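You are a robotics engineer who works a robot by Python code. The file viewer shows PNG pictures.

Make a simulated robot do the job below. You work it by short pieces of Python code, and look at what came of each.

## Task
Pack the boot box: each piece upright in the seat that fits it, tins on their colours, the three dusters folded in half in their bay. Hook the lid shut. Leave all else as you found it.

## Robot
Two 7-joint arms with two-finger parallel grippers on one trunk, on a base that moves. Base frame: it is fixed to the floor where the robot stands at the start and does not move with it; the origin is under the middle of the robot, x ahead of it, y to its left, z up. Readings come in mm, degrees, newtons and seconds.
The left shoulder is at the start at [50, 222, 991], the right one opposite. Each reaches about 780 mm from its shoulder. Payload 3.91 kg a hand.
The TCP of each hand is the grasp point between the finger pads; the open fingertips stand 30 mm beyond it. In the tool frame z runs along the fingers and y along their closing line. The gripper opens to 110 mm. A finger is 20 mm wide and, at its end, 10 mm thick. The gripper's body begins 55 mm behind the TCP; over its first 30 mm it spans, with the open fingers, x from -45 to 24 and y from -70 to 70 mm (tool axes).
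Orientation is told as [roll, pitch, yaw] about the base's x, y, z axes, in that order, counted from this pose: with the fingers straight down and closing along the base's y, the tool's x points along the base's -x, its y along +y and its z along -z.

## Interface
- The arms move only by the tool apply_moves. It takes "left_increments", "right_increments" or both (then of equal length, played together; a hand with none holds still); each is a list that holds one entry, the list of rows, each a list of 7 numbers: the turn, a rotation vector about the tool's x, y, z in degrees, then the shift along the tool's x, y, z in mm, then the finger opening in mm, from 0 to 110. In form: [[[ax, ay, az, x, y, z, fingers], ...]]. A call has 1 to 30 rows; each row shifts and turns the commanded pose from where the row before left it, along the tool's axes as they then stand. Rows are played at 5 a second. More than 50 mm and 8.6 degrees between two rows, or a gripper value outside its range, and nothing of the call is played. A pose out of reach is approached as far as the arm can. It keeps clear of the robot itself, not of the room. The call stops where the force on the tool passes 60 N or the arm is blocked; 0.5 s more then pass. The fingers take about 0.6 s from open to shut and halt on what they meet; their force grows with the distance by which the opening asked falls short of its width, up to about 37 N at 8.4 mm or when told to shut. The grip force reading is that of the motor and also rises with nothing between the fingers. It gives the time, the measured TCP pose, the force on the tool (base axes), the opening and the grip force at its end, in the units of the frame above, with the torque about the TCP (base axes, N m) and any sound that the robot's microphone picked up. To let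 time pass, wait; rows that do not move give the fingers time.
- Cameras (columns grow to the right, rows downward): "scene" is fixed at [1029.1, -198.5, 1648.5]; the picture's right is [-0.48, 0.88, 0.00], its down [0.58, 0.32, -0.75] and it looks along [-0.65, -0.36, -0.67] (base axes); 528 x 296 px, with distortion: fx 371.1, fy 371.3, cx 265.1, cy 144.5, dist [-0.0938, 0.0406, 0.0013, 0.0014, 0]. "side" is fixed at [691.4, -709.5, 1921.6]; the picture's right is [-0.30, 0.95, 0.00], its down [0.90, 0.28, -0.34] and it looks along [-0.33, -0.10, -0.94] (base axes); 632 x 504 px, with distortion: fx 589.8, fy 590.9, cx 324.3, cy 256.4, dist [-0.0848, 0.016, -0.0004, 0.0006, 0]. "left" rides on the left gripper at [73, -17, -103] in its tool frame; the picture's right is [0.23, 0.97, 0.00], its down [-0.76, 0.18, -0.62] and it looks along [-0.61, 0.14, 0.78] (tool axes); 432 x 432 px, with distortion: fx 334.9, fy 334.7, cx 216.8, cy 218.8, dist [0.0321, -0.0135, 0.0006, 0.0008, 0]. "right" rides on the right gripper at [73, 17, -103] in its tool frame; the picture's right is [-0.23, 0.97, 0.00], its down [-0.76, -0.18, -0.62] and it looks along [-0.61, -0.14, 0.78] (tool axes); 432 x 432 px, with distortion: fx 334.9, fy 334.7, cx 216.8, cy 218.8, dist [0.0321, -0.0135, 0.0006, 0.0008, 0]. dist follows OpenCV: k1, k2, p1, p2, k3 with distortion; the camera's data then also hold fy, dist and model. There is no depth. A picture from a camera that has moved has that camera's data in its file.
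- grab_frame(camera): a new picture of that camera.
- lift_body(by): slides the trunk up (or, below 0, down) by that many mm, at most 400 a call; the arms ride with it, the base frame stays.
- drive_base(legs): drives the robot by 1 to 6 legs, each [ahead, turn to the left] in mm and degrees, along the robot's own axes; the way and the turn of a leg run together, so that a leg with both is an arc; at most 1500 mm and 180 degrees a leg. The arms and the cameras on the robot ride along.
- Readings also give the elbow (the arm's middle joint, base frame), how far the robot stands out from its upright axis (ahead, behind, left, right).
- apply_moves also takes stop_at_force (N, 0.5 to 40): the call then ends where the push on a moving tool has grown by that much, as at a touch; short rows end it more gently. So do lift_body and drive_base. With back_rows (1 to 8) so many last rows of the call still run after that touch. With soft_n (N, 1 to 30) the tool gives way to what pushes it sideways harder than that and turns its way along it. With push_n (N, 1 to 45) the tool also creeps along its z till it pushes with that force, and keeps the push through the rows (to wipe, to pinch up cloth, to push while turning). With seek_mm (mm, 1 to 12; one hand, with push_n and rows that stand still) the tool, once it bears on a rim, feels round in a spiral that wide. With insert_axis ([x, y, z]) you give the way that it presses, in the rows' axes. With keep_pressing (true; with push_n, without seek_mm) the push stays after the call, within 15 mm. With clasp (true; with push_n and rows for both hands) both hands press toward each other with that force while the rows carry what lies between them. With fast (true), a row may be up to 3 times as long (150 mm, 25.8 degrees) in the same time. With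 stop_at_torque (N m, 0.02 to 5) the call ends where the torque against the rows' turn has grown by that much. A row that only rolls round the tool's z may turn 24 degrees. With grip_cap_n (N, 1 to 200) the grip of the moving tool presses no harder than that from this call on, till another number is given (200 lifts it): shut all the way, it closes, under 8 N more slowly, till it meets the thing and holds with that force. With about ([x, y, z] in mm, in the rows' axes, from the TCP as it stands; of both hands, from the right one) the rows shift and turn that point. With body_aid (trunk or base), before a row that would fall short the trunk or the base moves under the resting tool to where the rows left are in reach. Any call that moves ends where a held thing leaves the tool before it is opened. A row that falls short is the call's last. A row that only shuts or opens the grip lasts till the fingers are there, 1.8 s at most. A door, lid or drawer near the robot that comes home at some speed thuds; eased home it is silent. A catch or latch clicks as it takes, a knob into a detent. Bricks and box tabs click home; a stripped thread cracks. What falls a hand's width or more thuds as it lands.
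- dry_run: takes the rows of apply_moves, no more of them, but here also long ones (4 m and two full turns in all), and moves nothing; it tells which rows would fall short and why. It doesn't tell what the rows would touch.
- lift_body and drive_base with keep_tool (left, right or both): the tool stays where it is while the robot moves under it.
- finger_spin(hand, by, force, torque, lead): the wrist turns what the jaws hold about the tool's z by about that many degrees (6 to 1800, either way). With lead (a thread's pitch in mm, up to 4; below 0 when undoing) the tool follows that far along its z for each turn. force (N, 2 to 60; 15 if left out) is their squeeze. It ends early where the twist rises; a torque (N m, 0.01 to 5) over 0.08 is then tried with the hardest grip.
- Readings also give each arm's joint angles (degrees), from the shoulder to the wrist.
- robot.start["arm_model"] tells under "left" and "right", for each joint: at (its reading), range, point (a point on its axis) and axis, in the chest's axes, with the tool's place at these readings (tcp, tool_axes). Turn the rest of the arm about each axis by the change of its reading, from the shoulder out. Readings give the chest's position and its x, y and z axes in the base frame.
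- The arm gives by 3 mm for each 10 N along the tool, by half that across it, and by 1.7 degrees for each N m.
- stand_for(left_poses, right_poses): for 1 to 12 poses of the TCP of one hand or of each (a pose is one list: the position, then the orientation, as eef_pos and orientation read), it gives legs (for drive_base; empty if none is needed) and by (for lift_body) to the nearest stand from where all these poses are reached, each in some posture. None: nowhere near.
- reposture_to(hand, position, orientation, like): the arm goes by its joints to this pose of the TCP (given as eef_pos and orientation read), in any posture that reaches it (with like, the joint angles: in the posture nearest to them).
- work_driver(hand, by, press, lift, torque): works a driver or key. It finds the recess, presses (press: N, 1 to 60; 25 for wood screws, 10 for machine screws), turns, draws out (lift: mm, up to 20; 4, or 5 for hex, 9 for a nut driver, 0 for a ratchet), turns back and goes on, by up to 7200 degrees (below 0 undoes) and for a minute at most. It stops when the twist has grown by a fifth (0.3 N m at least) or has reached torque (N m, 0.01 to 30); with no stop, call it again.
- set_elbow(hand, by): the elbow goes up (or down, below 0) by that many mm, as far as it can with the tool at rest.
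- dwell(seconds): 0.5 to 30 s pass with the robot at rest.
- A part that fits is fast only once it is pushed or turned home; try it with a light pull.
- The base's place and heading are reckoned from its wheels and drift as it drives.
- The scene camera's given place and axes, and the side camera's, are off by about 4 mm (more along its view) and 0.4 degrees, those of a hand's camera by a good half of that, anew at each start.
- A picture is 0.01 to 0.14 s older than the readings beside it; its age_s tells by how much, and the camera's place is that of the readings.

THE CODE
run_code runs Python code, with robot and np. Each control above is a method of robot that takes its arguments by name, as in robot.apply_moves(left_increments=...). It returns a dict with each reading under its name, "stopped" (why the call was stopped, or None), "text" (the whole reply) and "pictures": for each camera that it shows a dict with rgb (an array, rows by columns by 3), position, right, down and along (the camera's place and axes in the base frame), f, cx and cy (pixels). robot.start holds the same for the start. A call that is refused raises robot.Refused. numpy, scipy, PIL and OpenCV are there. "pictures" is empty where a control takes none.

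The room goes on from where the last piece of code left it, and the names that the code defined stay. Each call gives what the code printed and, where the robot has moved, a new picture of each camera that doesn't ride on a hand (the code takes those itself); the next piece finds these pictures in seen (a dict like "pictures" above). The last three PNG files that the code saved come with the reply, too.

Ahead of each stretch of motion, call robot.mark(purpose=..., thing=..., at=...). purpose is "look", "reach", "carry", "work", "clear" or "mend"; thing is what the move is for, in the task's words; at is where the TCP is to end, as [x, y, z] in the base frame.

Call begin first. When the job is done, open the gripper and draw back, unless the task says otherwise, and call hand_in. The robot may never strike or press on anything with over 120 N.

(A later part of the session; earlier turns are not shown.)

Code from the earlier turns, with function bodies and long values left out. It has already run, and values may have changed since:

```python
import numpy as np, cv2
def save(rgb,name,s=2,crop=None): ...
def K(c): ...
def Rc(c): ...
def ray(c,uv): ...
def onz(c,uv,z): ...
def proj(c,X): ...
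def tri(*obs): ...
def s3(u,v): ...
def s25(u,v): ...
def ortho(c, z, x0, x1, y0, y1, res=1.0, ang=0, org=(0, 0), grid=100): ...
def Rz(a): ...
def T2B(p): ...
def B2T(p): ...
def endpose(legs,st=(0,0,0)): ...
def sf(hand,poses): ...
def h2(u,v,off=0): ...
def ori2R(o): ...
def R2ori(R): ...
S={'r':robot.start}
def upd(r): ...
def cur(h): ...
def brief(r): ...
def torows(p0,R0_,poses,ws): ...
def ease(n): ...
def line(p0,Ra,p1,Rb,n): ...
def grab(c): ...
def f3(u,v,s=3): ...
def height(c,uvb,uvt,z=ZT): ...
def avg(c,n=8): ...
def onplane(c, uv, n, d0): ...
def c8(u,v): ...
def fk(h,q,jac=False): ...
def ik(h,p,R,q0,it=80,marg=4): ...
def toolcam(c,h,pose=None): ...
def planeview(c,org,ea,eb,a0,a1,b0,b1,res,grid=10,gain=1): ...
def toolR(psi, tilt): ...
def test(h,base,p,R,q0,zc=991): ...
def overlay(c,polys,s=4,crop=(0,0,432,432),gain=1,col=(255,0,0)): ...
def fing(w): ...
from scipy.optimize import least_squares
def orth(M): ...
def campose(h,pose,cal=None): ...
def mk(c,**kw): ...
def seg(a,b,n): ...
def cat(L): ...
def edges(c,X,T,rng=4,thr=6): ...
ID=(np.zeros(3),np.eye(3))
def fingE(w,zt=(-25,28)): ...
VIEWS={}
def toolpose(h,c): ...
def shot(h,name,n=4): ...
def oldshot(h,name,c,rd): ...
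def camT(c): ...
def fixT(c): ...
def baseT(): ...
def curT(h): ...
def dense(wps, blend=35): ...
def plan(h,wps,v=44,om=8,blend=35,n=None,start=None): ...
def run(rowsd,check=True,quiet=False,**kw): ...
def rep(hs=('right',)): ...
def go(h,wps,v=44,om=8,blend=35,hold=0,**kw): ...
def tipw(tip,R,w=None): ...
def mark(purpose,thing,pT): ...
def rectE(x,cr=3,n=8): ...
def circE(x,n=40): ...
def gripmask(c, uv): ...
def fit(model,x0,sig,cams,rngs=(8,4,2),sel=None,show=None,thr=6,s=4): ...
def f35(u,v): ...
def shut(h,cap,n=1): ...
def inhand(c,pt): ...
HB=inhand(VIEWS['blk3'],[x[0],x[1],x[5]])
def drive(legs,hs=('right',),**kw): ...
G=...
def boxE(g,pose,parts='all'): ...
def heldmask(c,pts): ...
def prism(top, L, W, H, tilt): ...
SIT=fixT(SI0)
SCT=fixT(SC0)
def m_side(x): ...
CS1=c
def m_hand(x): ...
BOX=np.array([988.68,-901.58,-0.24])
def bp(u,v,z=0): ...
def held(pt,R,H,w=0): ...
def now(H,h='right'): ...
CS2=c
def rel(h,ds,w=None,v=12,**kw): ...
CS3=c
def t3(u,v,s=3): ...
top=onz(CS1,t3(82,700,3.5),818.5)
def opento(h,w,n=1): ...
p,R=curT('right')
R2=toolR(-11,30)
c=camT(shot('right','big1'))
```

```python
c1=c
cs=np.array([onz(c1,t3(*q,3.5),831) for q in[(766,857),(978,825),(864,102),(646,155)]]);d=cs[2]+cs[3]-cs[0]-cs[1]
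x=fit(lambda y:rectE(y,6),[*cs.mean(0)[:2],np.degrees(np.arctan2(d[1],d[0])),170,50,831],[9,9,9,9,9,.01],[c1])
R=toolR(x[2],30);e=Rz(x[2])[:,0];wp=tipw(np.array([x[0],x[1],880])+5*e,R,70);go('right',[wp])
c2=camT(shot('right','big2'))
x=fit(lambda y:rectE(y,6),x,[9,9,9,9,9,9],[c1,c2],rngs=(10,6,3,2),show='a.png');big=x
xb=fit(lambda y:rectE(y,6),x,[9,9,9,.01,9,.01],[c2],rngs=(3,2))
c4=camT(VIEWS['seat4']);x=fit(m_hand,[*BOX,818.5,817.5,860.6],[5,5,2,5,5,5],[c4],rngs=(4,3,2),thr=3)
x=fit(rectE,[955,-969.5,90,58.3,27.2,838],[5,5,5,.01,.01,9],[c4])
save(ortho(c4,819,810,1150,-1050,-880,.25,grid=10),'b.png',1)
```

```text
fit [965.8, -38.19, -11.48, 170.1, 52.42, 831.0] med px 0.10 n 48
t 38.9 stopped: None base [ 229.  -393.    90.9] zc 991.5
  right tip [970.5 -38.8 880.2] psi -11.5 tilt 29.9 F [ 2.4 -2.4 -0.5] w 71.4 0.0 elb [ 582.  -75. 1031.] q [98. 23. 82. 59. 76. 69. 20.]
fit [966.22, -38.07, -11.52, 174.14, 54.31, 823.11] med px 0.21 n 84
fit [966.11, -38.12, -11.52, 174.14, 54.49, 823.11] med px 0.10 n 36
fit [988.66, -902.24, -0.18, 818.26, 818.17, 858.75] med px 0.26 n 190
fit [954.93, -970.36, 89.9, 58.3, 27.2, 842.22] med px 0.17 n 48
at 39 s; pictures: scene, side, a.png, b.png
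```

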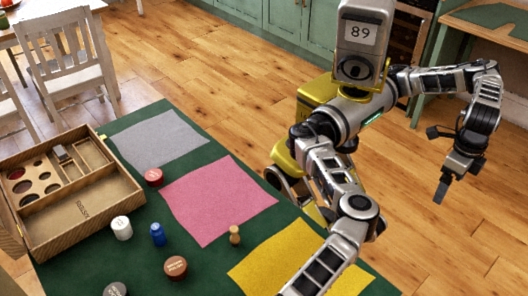

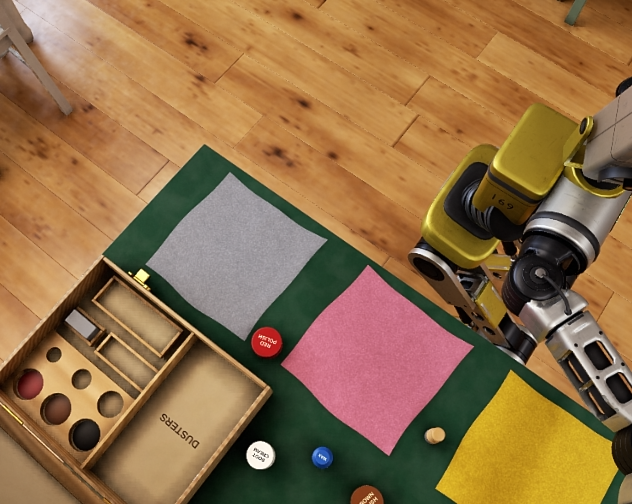

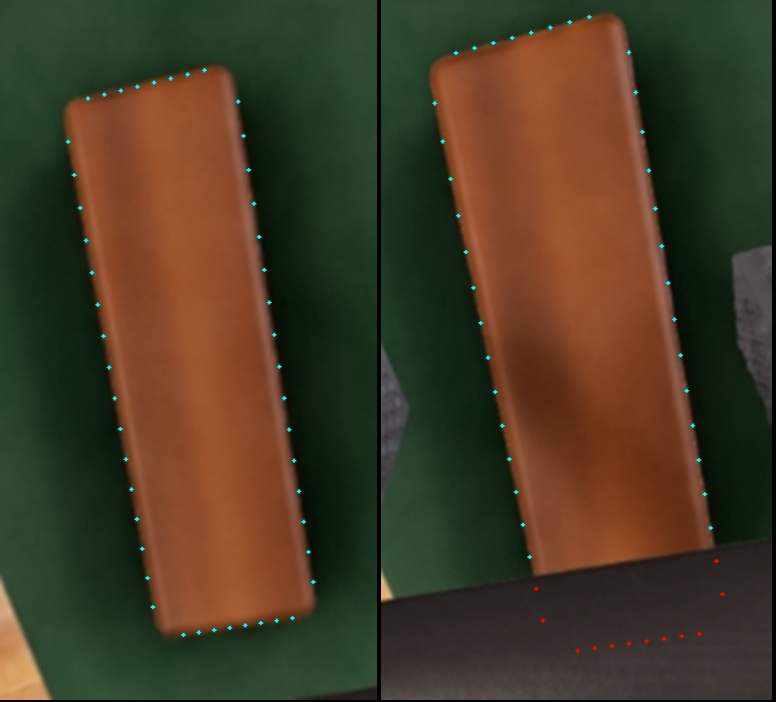

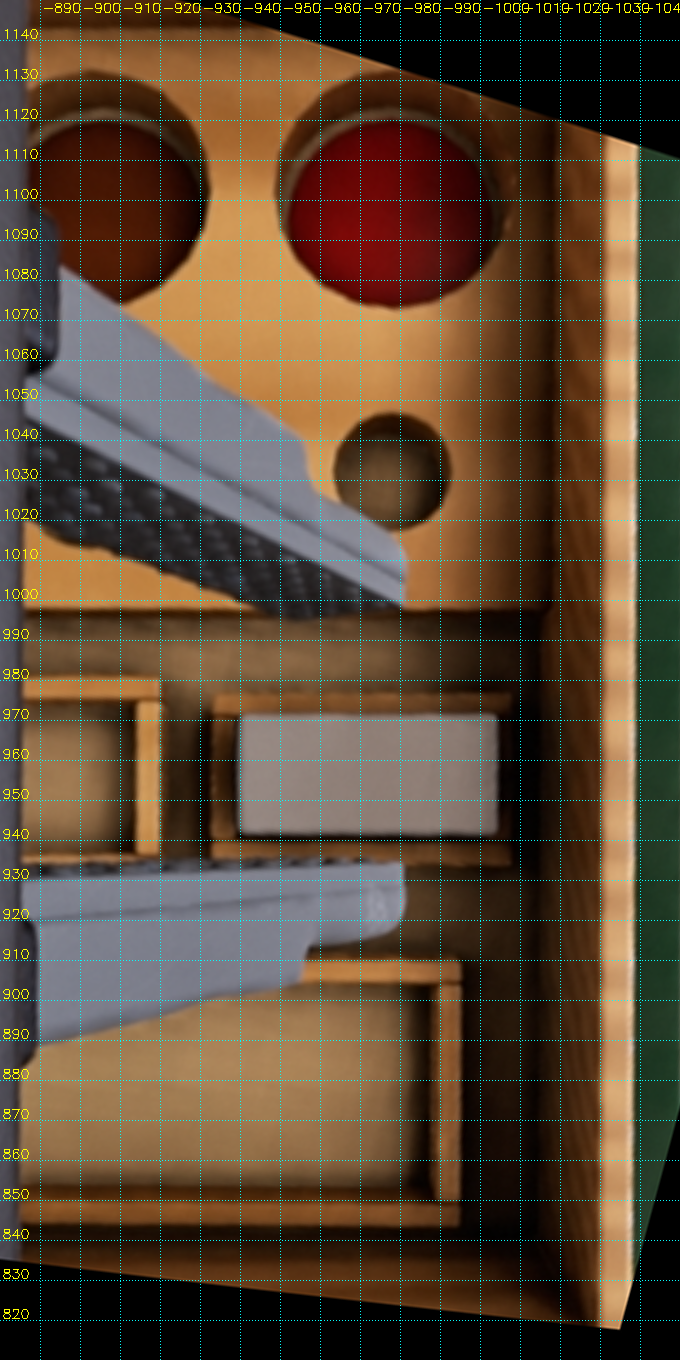

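```python
R=toolR(big[2],30);e=Rz(big[2])[:,0]
wp=tipw(np.array([big[0],big[1],823])+3*e,R,64);mark('reach','large brush',wp[0]);go('right',[wp],v=25)
shut('right',30)
c3=camT(shot('right','big3'));save(c3['rgb'][:320],'h.png',3)
HG=inhand(VIEWS['big3'],[big[0],big[1],833]);print(HG)
save(ortho(c3,830,880,1060,-120,40,.2,grid=10),'a.png',1)
```

```text
t 40.1 stopped: None base [ 229.  -393.    90.9] zc 991.5
  right tip [969.2 -38.1 822.8] psi -11.5 tilt 29.9 F [ 1.4 -1.8 -0.4] w 64.4 0.2 elb [ 578.  -70. 1001.] q [92. 22. 87. 62. 80. 64. 20.]
t 40.9 stopped: None base [ 229.  -393.    90.9] zc 991.5
  right tip [969.3 -38.4 822.8] psi -11.6 tilt 29.9 F [ 1.7 -1.6 -0.3] w 51.4 29.4 elb [ 579.  -70. 1001.] q [92. 22. 88. 62. 80. 64. 20.]
[ 2.6  0.  19.7]
at 41 s; pictures: scene, side, h.png, a.png
```

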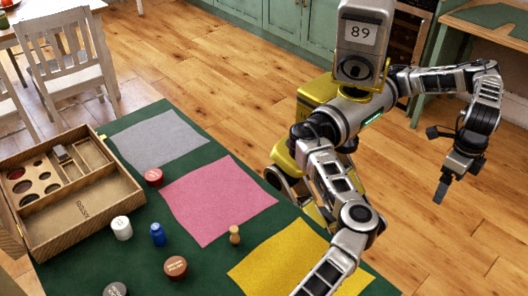

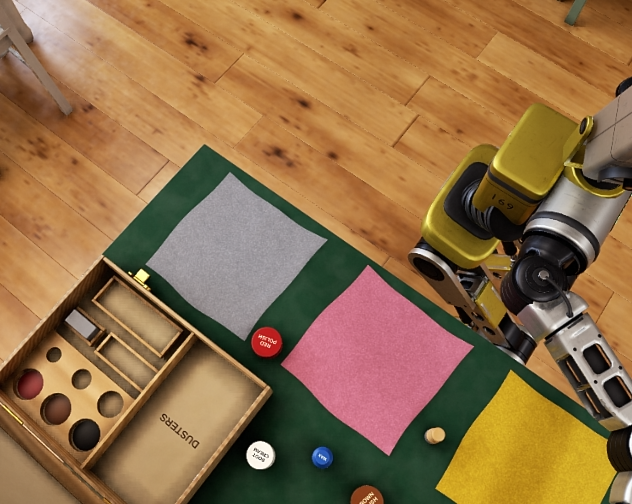

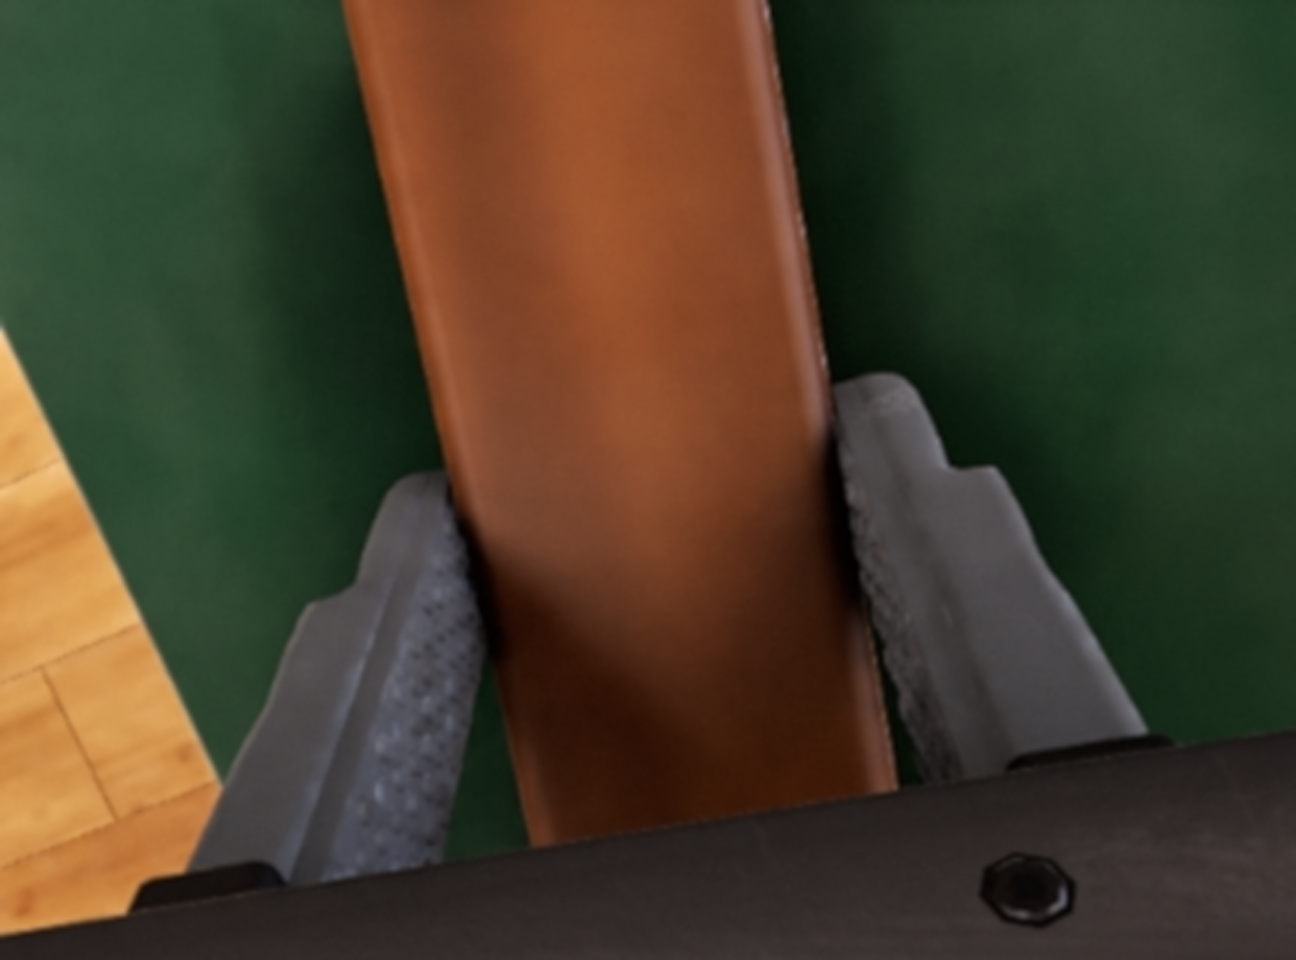

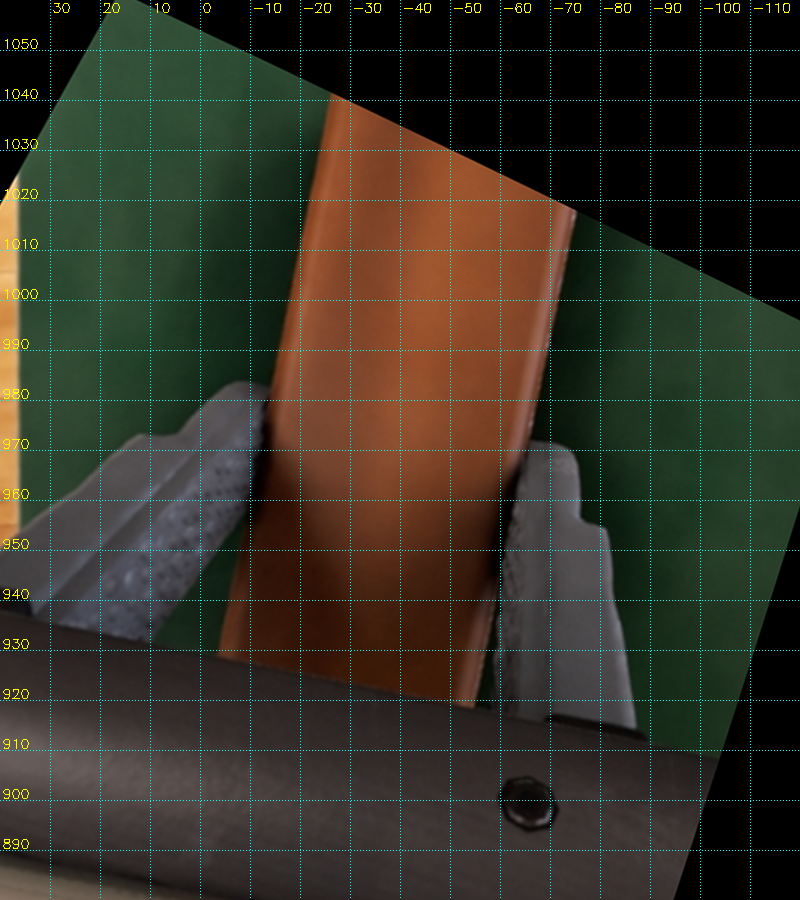

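```python
p,R=curT('right');R2=toolR(-90,30)
mark('carry','large brush',[877,-890,860]);go('right',[(p+[-3,0,95],R,0),tipw([880,-700,930],R2,0)])
drive([[-197,0]])
c=camT(shot('right','bs1'));heldmask(c,prism(HG,172,53,37,30));CB1=c
x=fit(m_hand,[*BOX,818.5,818,859],[8,8,2,5,5,5],[c],rngs=(8,6,4,2),show='b.png',thr=3)
save(ortho(c,819,800,1150,-1050,-800,.3,grid=50),'a.png',1)
```

```text
t 45.8 stopped: None base [ 229.1 -393.1   90.9] zc 991.5
  right tip [ 879.  -699.6  932.9] psi -89.9 tilt 30.4 F [ 0.6  1.1 -3.5] w 51.4 29.4 elb [ 748. -365.  993.] q [122.  93.  27.  66.  93.  90.  23.]
t 47.6 stopped: None base [ 233.5 -594.    91.4] zc 991.5
  right tip [ 885.8 -895.9  933.4] psi -89.5 tilt 30.4 F [ 1.2  1.9 -3.5] w 51.4 29.6 elb [ 751. -563.  993.] q [122.  93.  27.  66.  93.  90.  23.]
fit [989.97, -905.68, 0.02, 818.38, 818.39, 858.44] med px 0.15 n 119
at 48 s; pictures: scene, side, b.png, a.png
```

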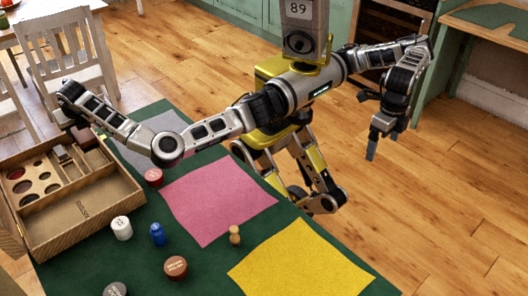

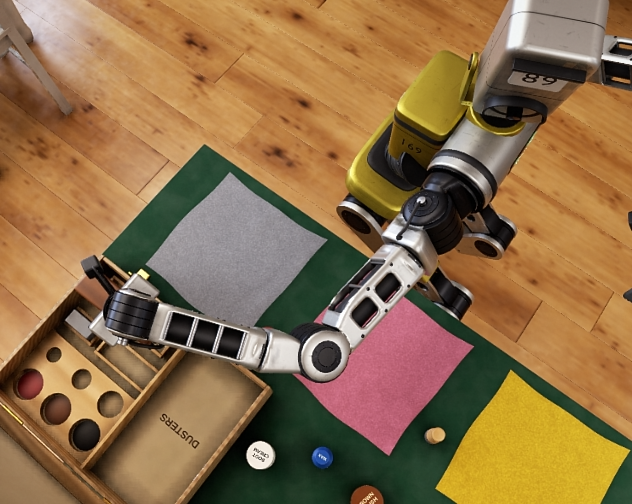

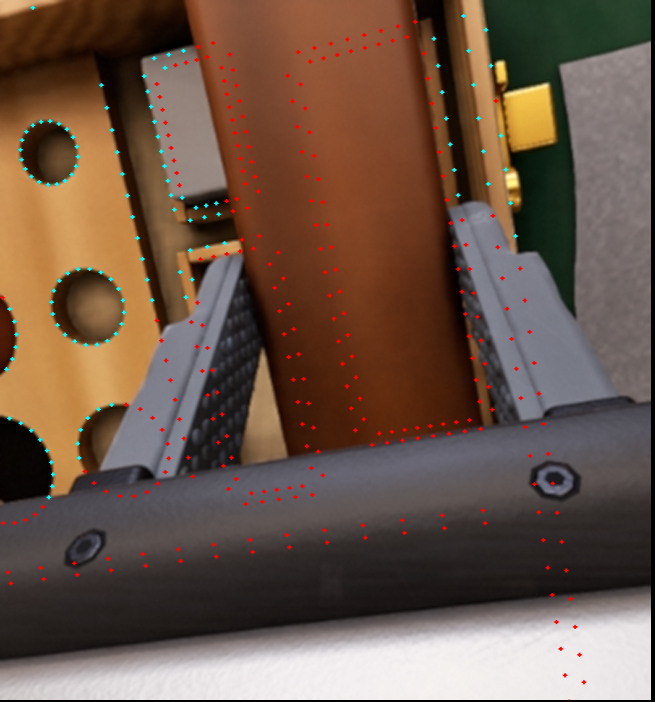

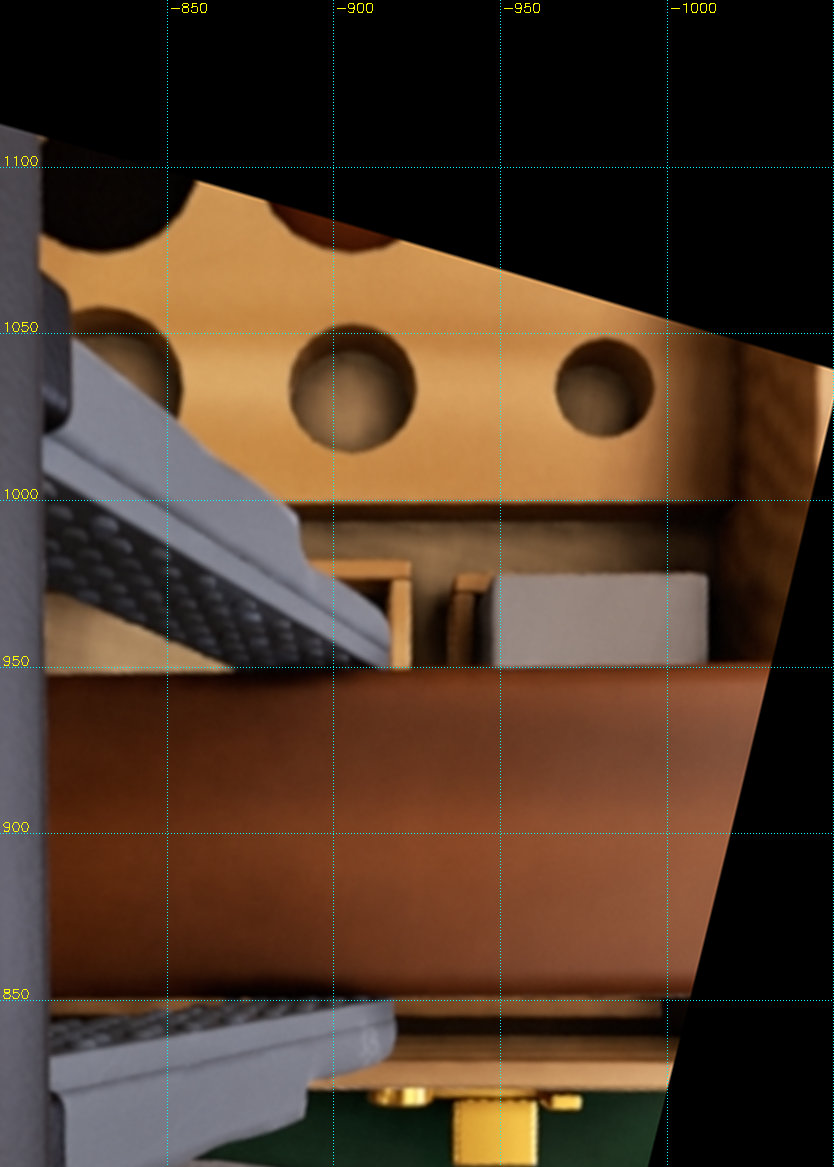

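```python
BOX=x[:3].copy()
R=toolR(-90+BOX[2],30);tg=bp(G['b_u']+.5,G['b_v'],863)
go('right',[held(tg+[0,0,35],R,HG),held(tg,R,HG)],v=25)
c=camT(shot('right','bs2'));heldmask(c,prism(HG,172,53,37,30));CB2=c
x=fit(m_hand,[*BOX,818.5,818.4,858.5],[5,5,2,1,1,1],[c],rngs=(4,3,2),show='b.png',thr=3)
print(c['pose'][0]+c['pose'][1]@HG,now(HG),tg)
def sideE(y):
    Rr=toolR(0,30).T;out=[]
    for s in(1,-1):
        e=Rr@Rz(y[0])@[np.cos(np.radians(y[1])),0,np.sin(np.radians(y[1]))];o=HG+Rr@[0,y[2]+s*26,y[3]]
        out+=[seg(o+15*e,o+65*e,12),seg(o-36*e,o-22*e,6)]
    return cat(out)
for nm in('big3','bs1','bs2'):
    cc=mk(VIEWS[nm],**campose('right',ID));cc.pop('mask',None);fit(sideE,[0,0,0,-3],[3,5,3,5],[cc],rngs=(4,2))
save(np.hstack([VIEWS[n]['rgb'][:300,60:380] for n in('big3','bs2')]),'a.png',2.6)
```

```text
t 49.5 stopped: None base [ 233.4 -594.6   91.1] zc 991.5
  right tip [ 879.6 -909.1  854.2] psi -90.0 tilt 30.3 F [ 2.3 -1.  -2.7] w 51.4 28.8 elb [ 752. -542. 1005.] q [134.  87.  39.  71.  79.  70.  23.]
fit [990.37, -903.94, 0.06, 819.08, 819.13, 861.16] med px 0.25 n 74
[ 879.2 -906.2  864.4] [ 879.5 -906.1  864.4] [ 878.9 -906.   863. ]
fit [-0.08, 0.44, 0.14, -1.44] med px 0.09 n 29
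fit [-0.16, 1.16, 0.42, -3.34] med px 0.11 n 29
fit [-0.03, 0.63, 0.09, -2.14] med px 0.09 n 28
at 50 s; pictures: scene, side, b.png, a.png
```

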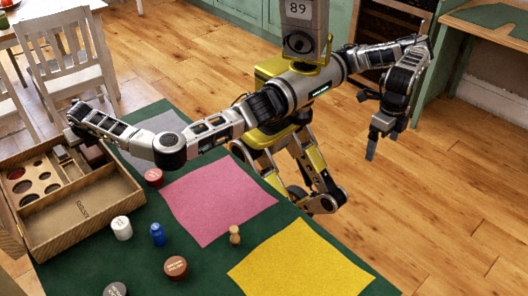

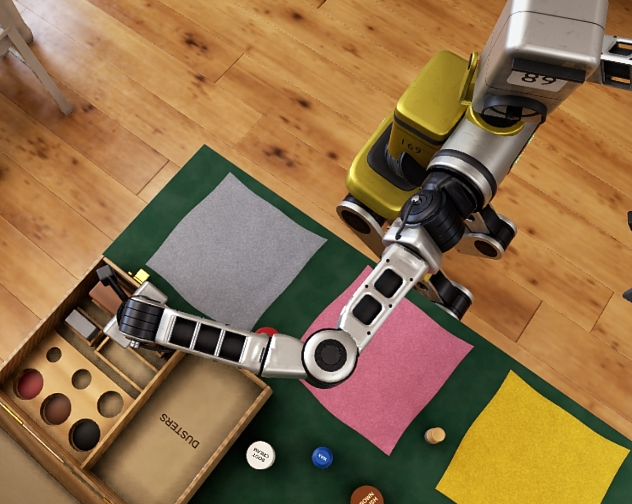

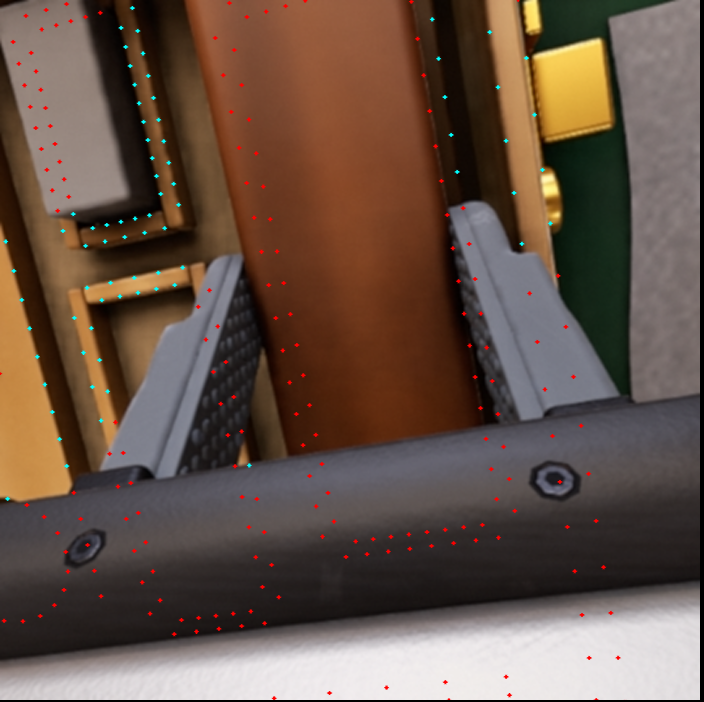

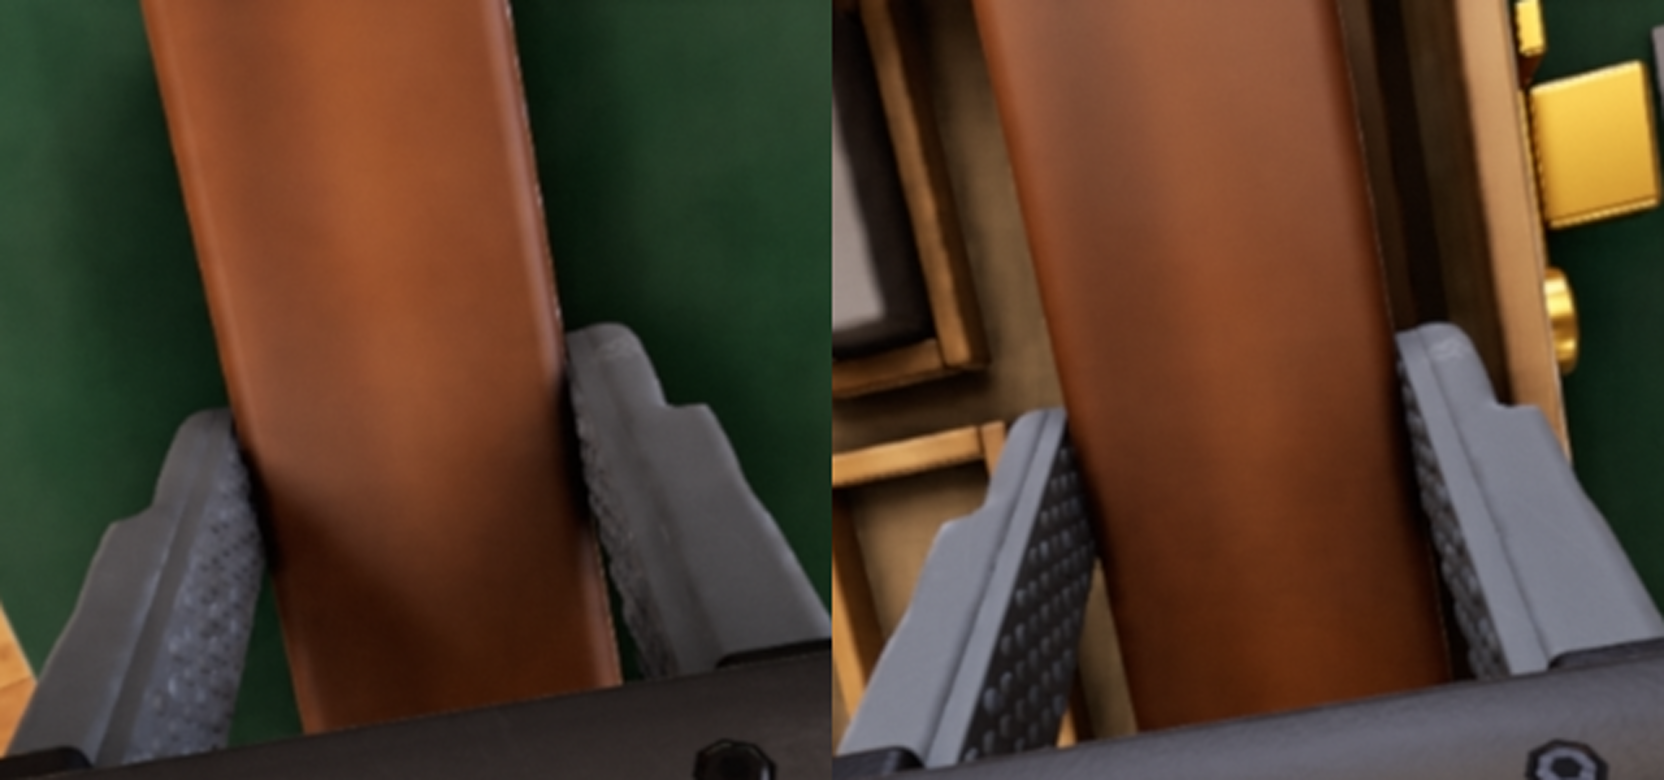

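```python
def fitmulti(models,x0,sig,cams,rngs=(3,2),sels=None,thr=3,wts=None):
    x=np.array(x0,float);x0=x.copy();sig=np.array(sig,float);wts=wts or [1]*len(cams)
    for rng in rngs:
        ms=[]
        for k,c in enumerate(cams):
            X,T=models[k](x);m,n,ok=edges(c,X,T,rng if 'h' in c else 1,thr);ok&=gripmask(c,m);ms.append((m,n,ok))
        def res(y): return np.r_[np.concatenate([((proj(c,md(y)[0][ok])-m[ok])*n[ok]).sum(1)*w for c,md,(m,n,ok),w in zip(cams,models,ms,wts)])/.5,(y-x0)/sig]
        o=least_squares(res,x,loss='cauchy',max_nfev=15);x=o.x
    print('med',np.median(np.abs(o.fun[:-len(x)]))*.5);return x
def occl(c,pts):
    gripmask(c,np.zeros((1,2)));m=np.zeros((432,432),'u1');cv2.fillConvexPoly(m,cv2.convexHull(proj(c,pts).round().astype('i4')),1);c['mask']=c['mask']|cv2.dilate(m,np.ones((5,5),'u1'))
def blkpts(B): return [Rz(B[2])@[G['s_u']+a*14,G['s_v']+b*29.5,z]+[B[0],B[1],0] for a in(1,-1) for b in(1,-1) for z in(818,841)]
occl(c4,blkpts([988.66,-902.24,-.18]));occl(CB1,blkpts(BOX));occl(CB2,blkpts(BOX))
cams=[CS1,CS2,CS3,c4,CB1,CB2];G.update(zb=818.5,zf=818.5,zw=859,zd=852);free=[k for k in G if k not in('zb','wl','zd','dv','dt','wb')]
P0=[[988.68,-901.58,-.24],[988.04,-901.5,-.12],[988.6,-901.1,-.3],[988.66,-902.24,-.18],list(BOX),[990.37,-903.94,.06]]
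def mkm(k):
    def f(x): g=dict(G);g.update(zip(free,x[24:]));return boxE(g,list(x[4*k:4*k+4]))
    return f
x=fitmulti([mkm(k) for k in range(6)],[v for p_ in P0 for v in p_+[0]]+[G[k] for k in free],[3,3,1,1]*6+[.25 if k not in('zf','zw','wt','ft','wf','wr') else 1.5 for k in free],cams)
print(np.round(x[:24].reshape(6,4),2).tolist());print({k:(round(float(G[k]),1),round(float(v),1)) for k,v in zip(free,x[24:])})
```

```text
med 0.16611336833167034
[[988.81, -901.62, -0.23, -0.2], [988.59, -901.37, -0.31, -0.04], [988.65, -901.07, -0.34, 0.47], [988.67, -902.12, -0.29, -0.06], [990.02, -905.68, 0.02, -0.23], [990.15, -903.74, 0.23, 1.14]]
{'t_u': (114.7, 114.7), 't_p': (75.8, 75.7), 't_r': (29.8, 29.7), 'r_u': (44.0, 44.0), 'r1': (24.9, 24.8), 'r2': (19.3, 19.3), 'r3': (14.8, 14.9), 'zf': (818.5, 818.4), 'bf': (9.8, 9.7), 'b_u': (-111.6, -111.5), 'b_v': (-0.3, -0.9), 'b_L': (185.2, 185.3), 'b_W': (66.5, 66.5), 'm_u': (-32.7, -32.7), 'm_v': (48.0, 47.7), 'm_L': (130.7, 130.8), 'm_W': (50.1, 50.1), 's_u': (-32.9, -33.0), 's_v': (-68.4, -68.4), 's_L': (74.3, 74.9), 's_W': (42.3, 42.8), 'ft': (5.2, 5.6), 'zw': (859.0, 856.0), 'wf': (-159.7, -160.2), 'wr': (-122.8, -123.9), 'wt': (7.1, 6.9)}
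at 50 s; pictures: none, as the robot has not moved
```

```python
G.update(zip(free,x[24:]));BOX=np.array([990.15,-903.9,.1])
rel('right',[[-.1,1,-3],[0,0,-14]],v=6,stop_at_force=6)
print(now(HG))
c=camT(shot('right','bs3'));save(c['rgb'][:320],'h.png',3)
```

```text
t 51.2 stopped: stopped in row 5 (right hand): the force on the tool changed by as much as was asked; the commanded pose now lies on the row's line, as far along as the tool got base [ 233.2 -594.5   91.1] zc 991.5
  right tip [ 878.6 -907.8  842. ] psi -89.7 tilt 30.4 F [-0.1  0.9 -1.5] w 51.4 28.9 elb [ 752. -538. 1008.] q [135.  86.  41.  72.  77.  67.  24.]
  > stopped in row 5 (right hand): the force on the tool changed by as much as was asked; the commanded pose now lies on the row's line, as far along as the tool got
[ 878.6 -904.8  852.2]
at 51 s; pictures: scene, side, h.png
```

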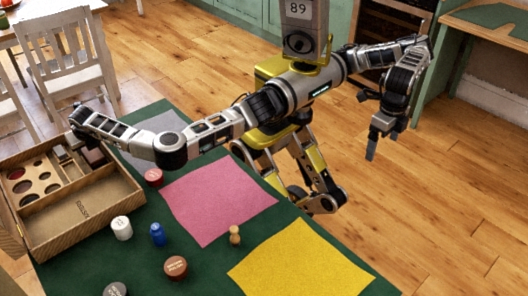

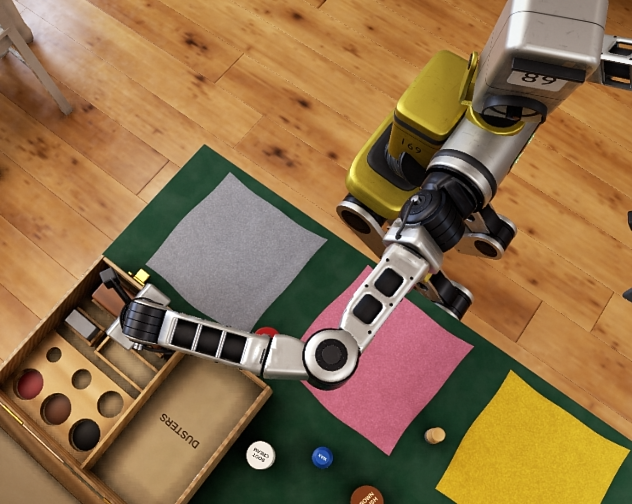

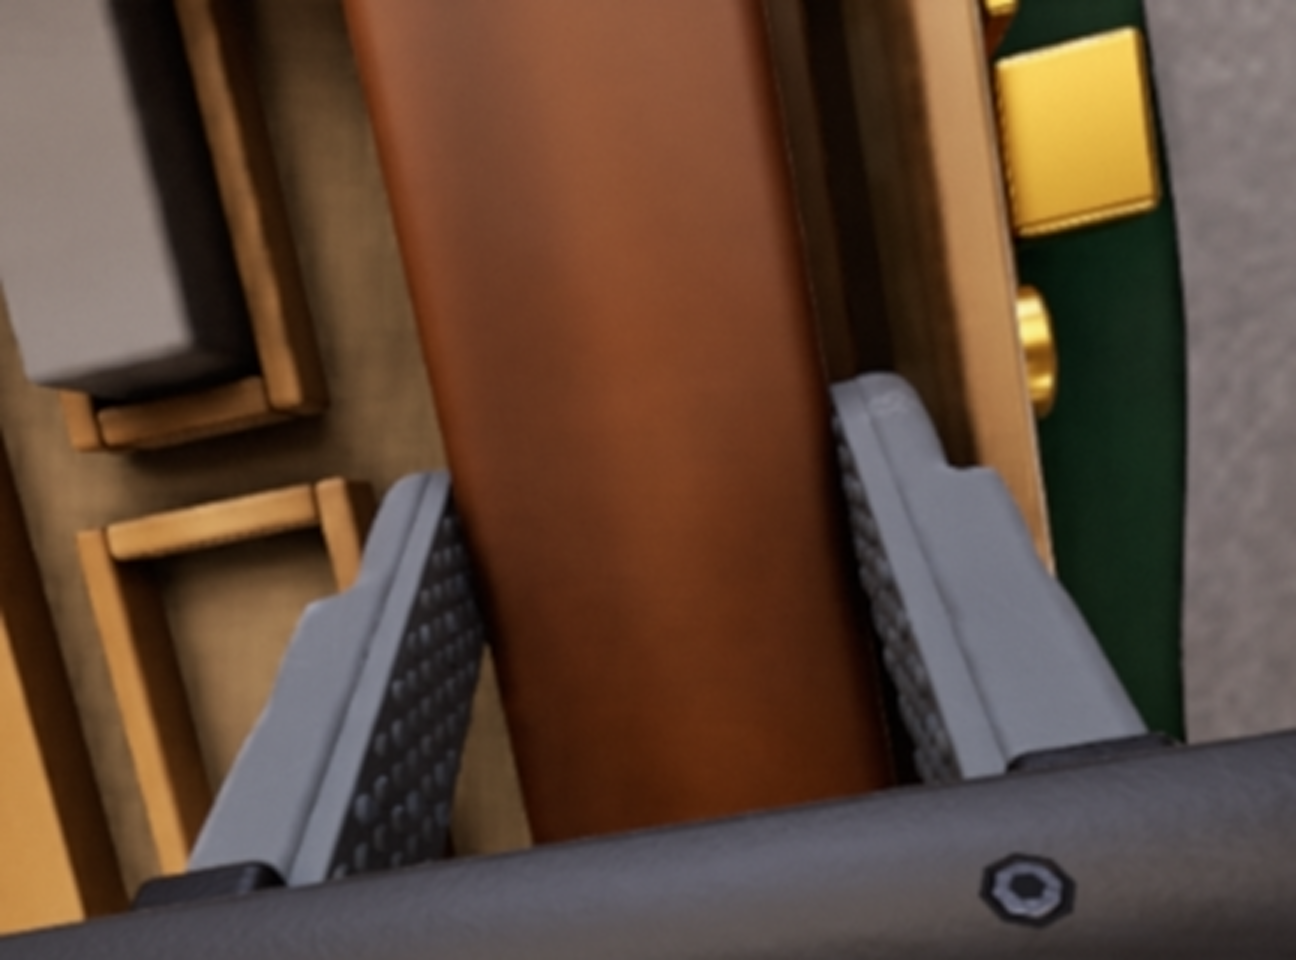

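```python
heldmask(c,prism(HG,172,53,37,30));occl(c,blkpts(BOX));CB3=c
x=fit(m_hand,[*BOX,818.5,818.4,858.5],[5,5,2,1,1,1],[c],rngs=(4,3,2),thr=3)
p,R=c['pose'];print('tip',p+30*R[:,2],'brush',p+R@HG)
for z in(856,859,862):print(z,'wall in',onz(c,t3(958,300),z),onz(c,t3(976,455),z),'out',onz(c,t3(1017,300),z))
ct=mk(c,**campose('right',ID))
for uv in[(995,467),(948,465),(308,603),(355,585)]:
    o,d=ray(ct,t3(*uv));q=o+d*(10-o[0])/d[0];print('finger',q,p+R@q, p+R@(q-[20,0,0]))
print(S['r']['right_wrist_torque'])
SIa=avg('side');SCa=avg('scene')
save(np.hstack([cv2.resize(SIa['rgb'][250:370,60:200],None,fx=6,fy=6,interpolation=cv2.INTER_CUBIC),cv2.resize(SCa['rgb'][100:190,40:145],None,fx=8,fy=8,interpolation=cv2.INTER_CUBIC)]),'a.png',1)
save(ortho(c,818.5,810,1000,-1010,-850,.2,grid=10),'b.png',1)
```

```text
fit [990.23, -903.78, 0.14, 818.65, 818.55, 857.9] med px 0.25 n 63
tip [ 878.2 -907.9  842. ] brush [ 878.2 -904.9  852.2]
856 wall in [ 836.4 -922.2  856. ] [ 837.  -903.7  856. ] out [ 829.7 -920.7  856. ]
859 wall in [ 837.  -921.7  859. ] [ 837.6 -903.7  859. ] out [ 830.5 -920.2  859. ]
862 wall in [ 837.6 -921.2  862. ] [ 838.2 -903.6  862. ] out [ 831.3 -919.8  862. ]
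finger [10.  39.6  0.6] [ 838.6 -901.8  872.5] [ 838.5 -884.5  862.4]
finger [10.  35.3  3. ] [ 843.  -903.   870.4] [ 842.9 -885.8  860.3]
finger [ 10.  -39.5   0.9] [ 917.7 -901.7  872.1] [ 917.7 -884.4  862. ]
finger [ 10.  -34.1   2.9] [ 912.3 -902.7  870.4] [ 912.2 -885.4  860.3]
[-0.15, 0.26, -0.06]
at 51 s; pictures: a.png, b.png
```

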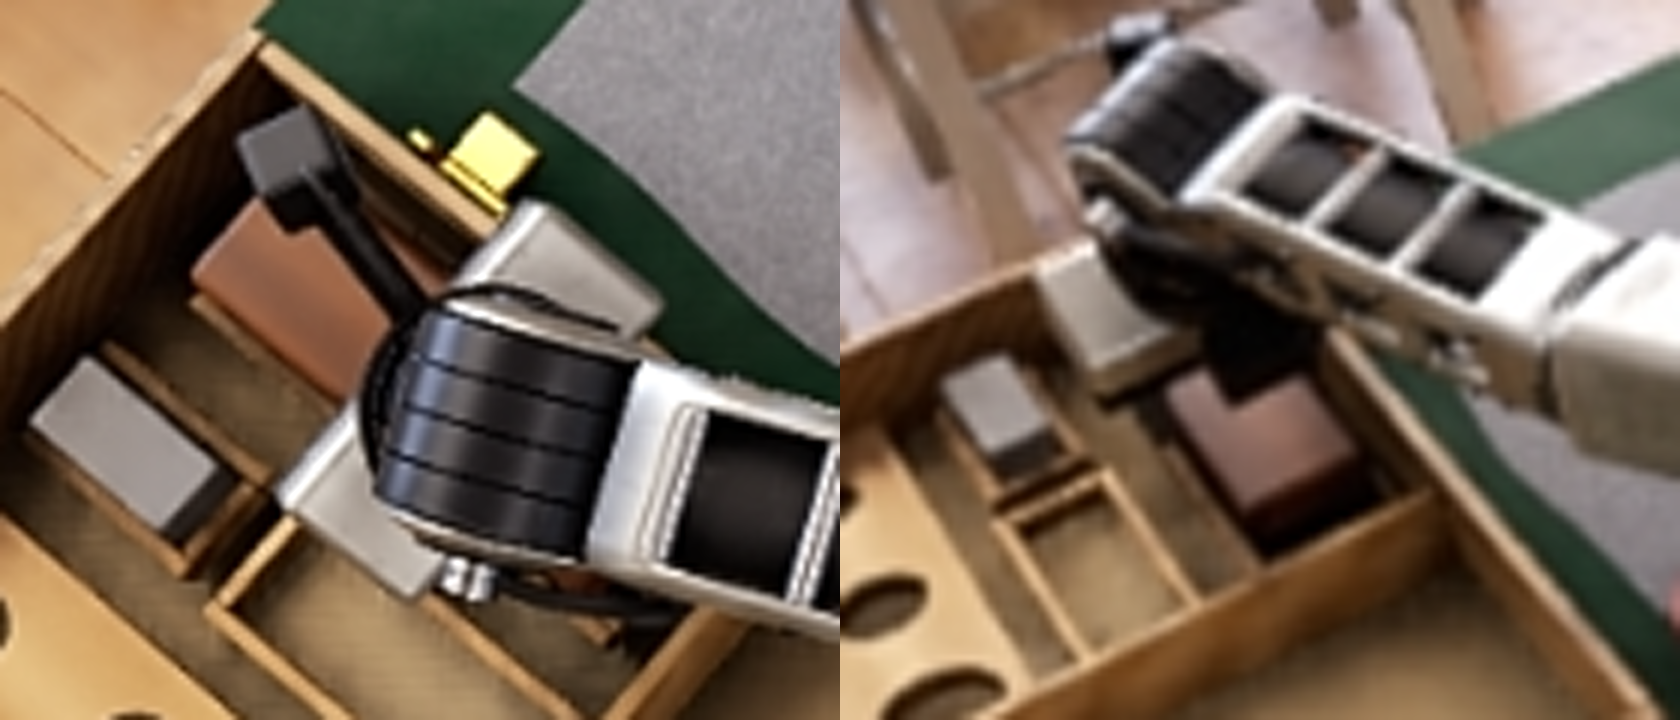

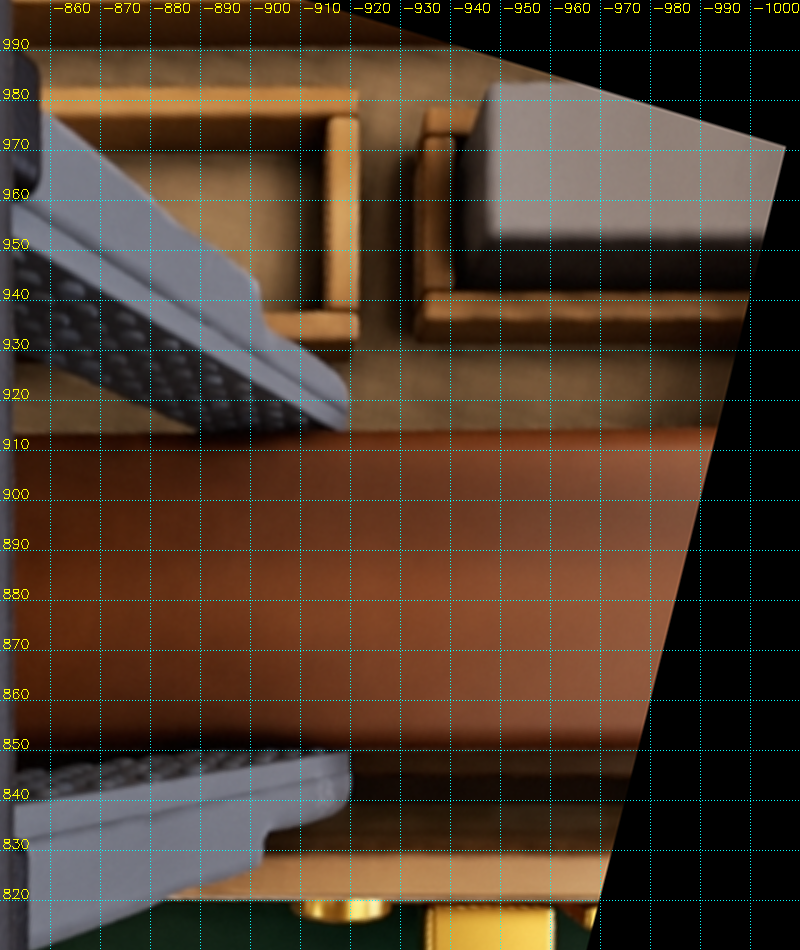

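```python
SIa_=fixT(SIa);SCa_=fixT(SCa)
def m_fix(y): g=dict(G);return boxE(g,y)
bs=fit(m_fix,[994,-901.5,0,-1.5],[5,5,1,.01],[SIT],rngs=(1.5,1))
bc=fit(m_fix,[988,-900,0,-1.5],[8,8,1,.01],[SCT],rngs=(2,1.5,1),show='c.png')
def boxpoly(B,u,v,L,W,z): return np.array([Rz(B[2])@[u+a*W/2,v+b*L/2,z+B[3]]+[B[0],B[1],0] for a,b in[(1,1),(1,-1),(-1,-1),(-1,1),(1,1)]])
ub,vb=878.2-990.23,-904.9+903.78
ims=[]
for cc,B,crop,s in((SIa_,bs,(80,260,150,330),12),(SCa_,bc,(70,125,120,175),16.8)):
    ims.append(overlay(cc,[boxpoly(B,ub,vb,170,52,849),boxpoly(B,ub,vb,170,52,836),boxpoly(B,G['b_u'],G['b_v'],G['b_L'],G['b_W'],818.5),boxpoly(B,G['s_u'],G['s_v'],58,27,839)],s,crop,1.5,(0,255,255)))
save(np.hstack(ims),'a.png',1)
```

```text
fit [994.11, -901.51, -0.08, -1.5] med px 0.12 n 557
fit [988.98, -898.07, -0.38, -1.5] med px 0.31 n 510
at 51 s; pictures: c.png, a.png
```

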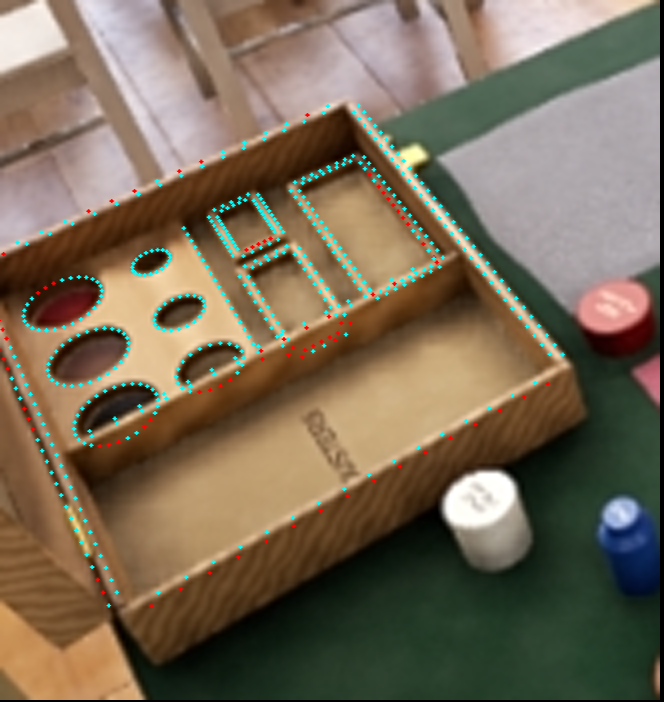

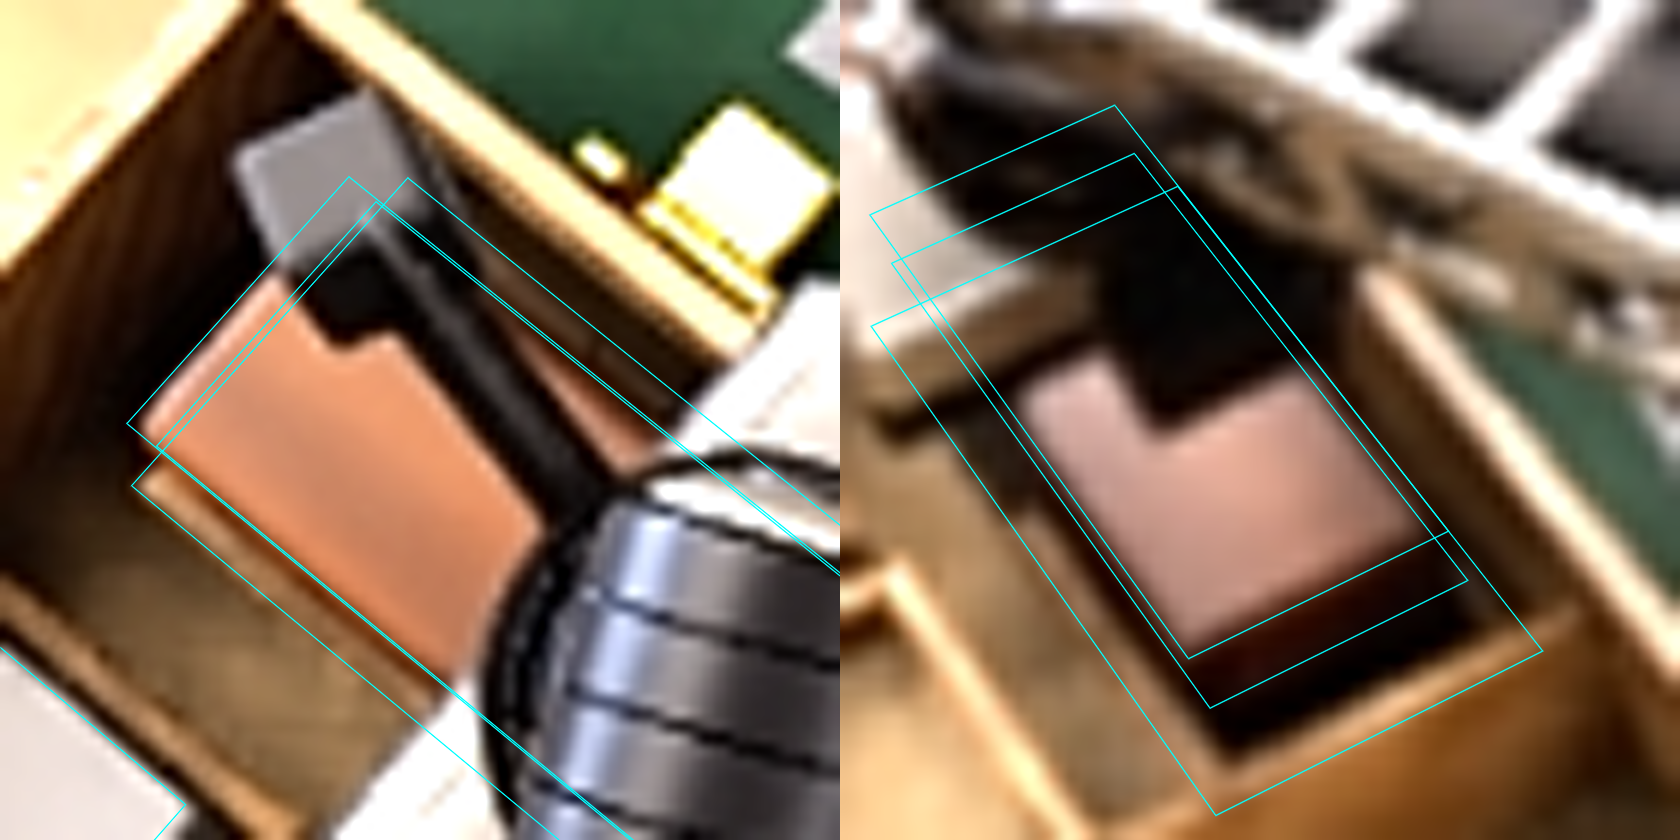

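```python
rel('right',[[.9,0,-1],[0,0,-4]],v=3,stop_at_force=12,hold=1)
print(now(HG),S['r']['right_wrist_torque'])
c=camT(shot('right','bs4'));save(c['rgb'][:320],'h.png',3)
cc=mk(VIEWS['bs4'],**campose('right',ID));fit(sideE,[0,0,0,-3],[3,5,3,5],[cc],rngs=(4,2))
```

```text
t 51.9 stopped: None base [ 232.8 -594.5   91.1] zc 991.7
  right tip [ 878.5 -907.7  841.9] psi -89.4 tilt 30.6 F [ 1.3 -1.   4.9] w 51.4 29.3 elb [ 752. -538. 1008.] q [135.  86.  42.  72.  76.  66.  24.]
[ 878.5 -904.7  852. ] [0.0, 0.59, 0.0]
fit [0.07, 0.33, 0.07, -2.06] med px 0.11 n 26
at 52 s; pictures: scene, side, h.png
```

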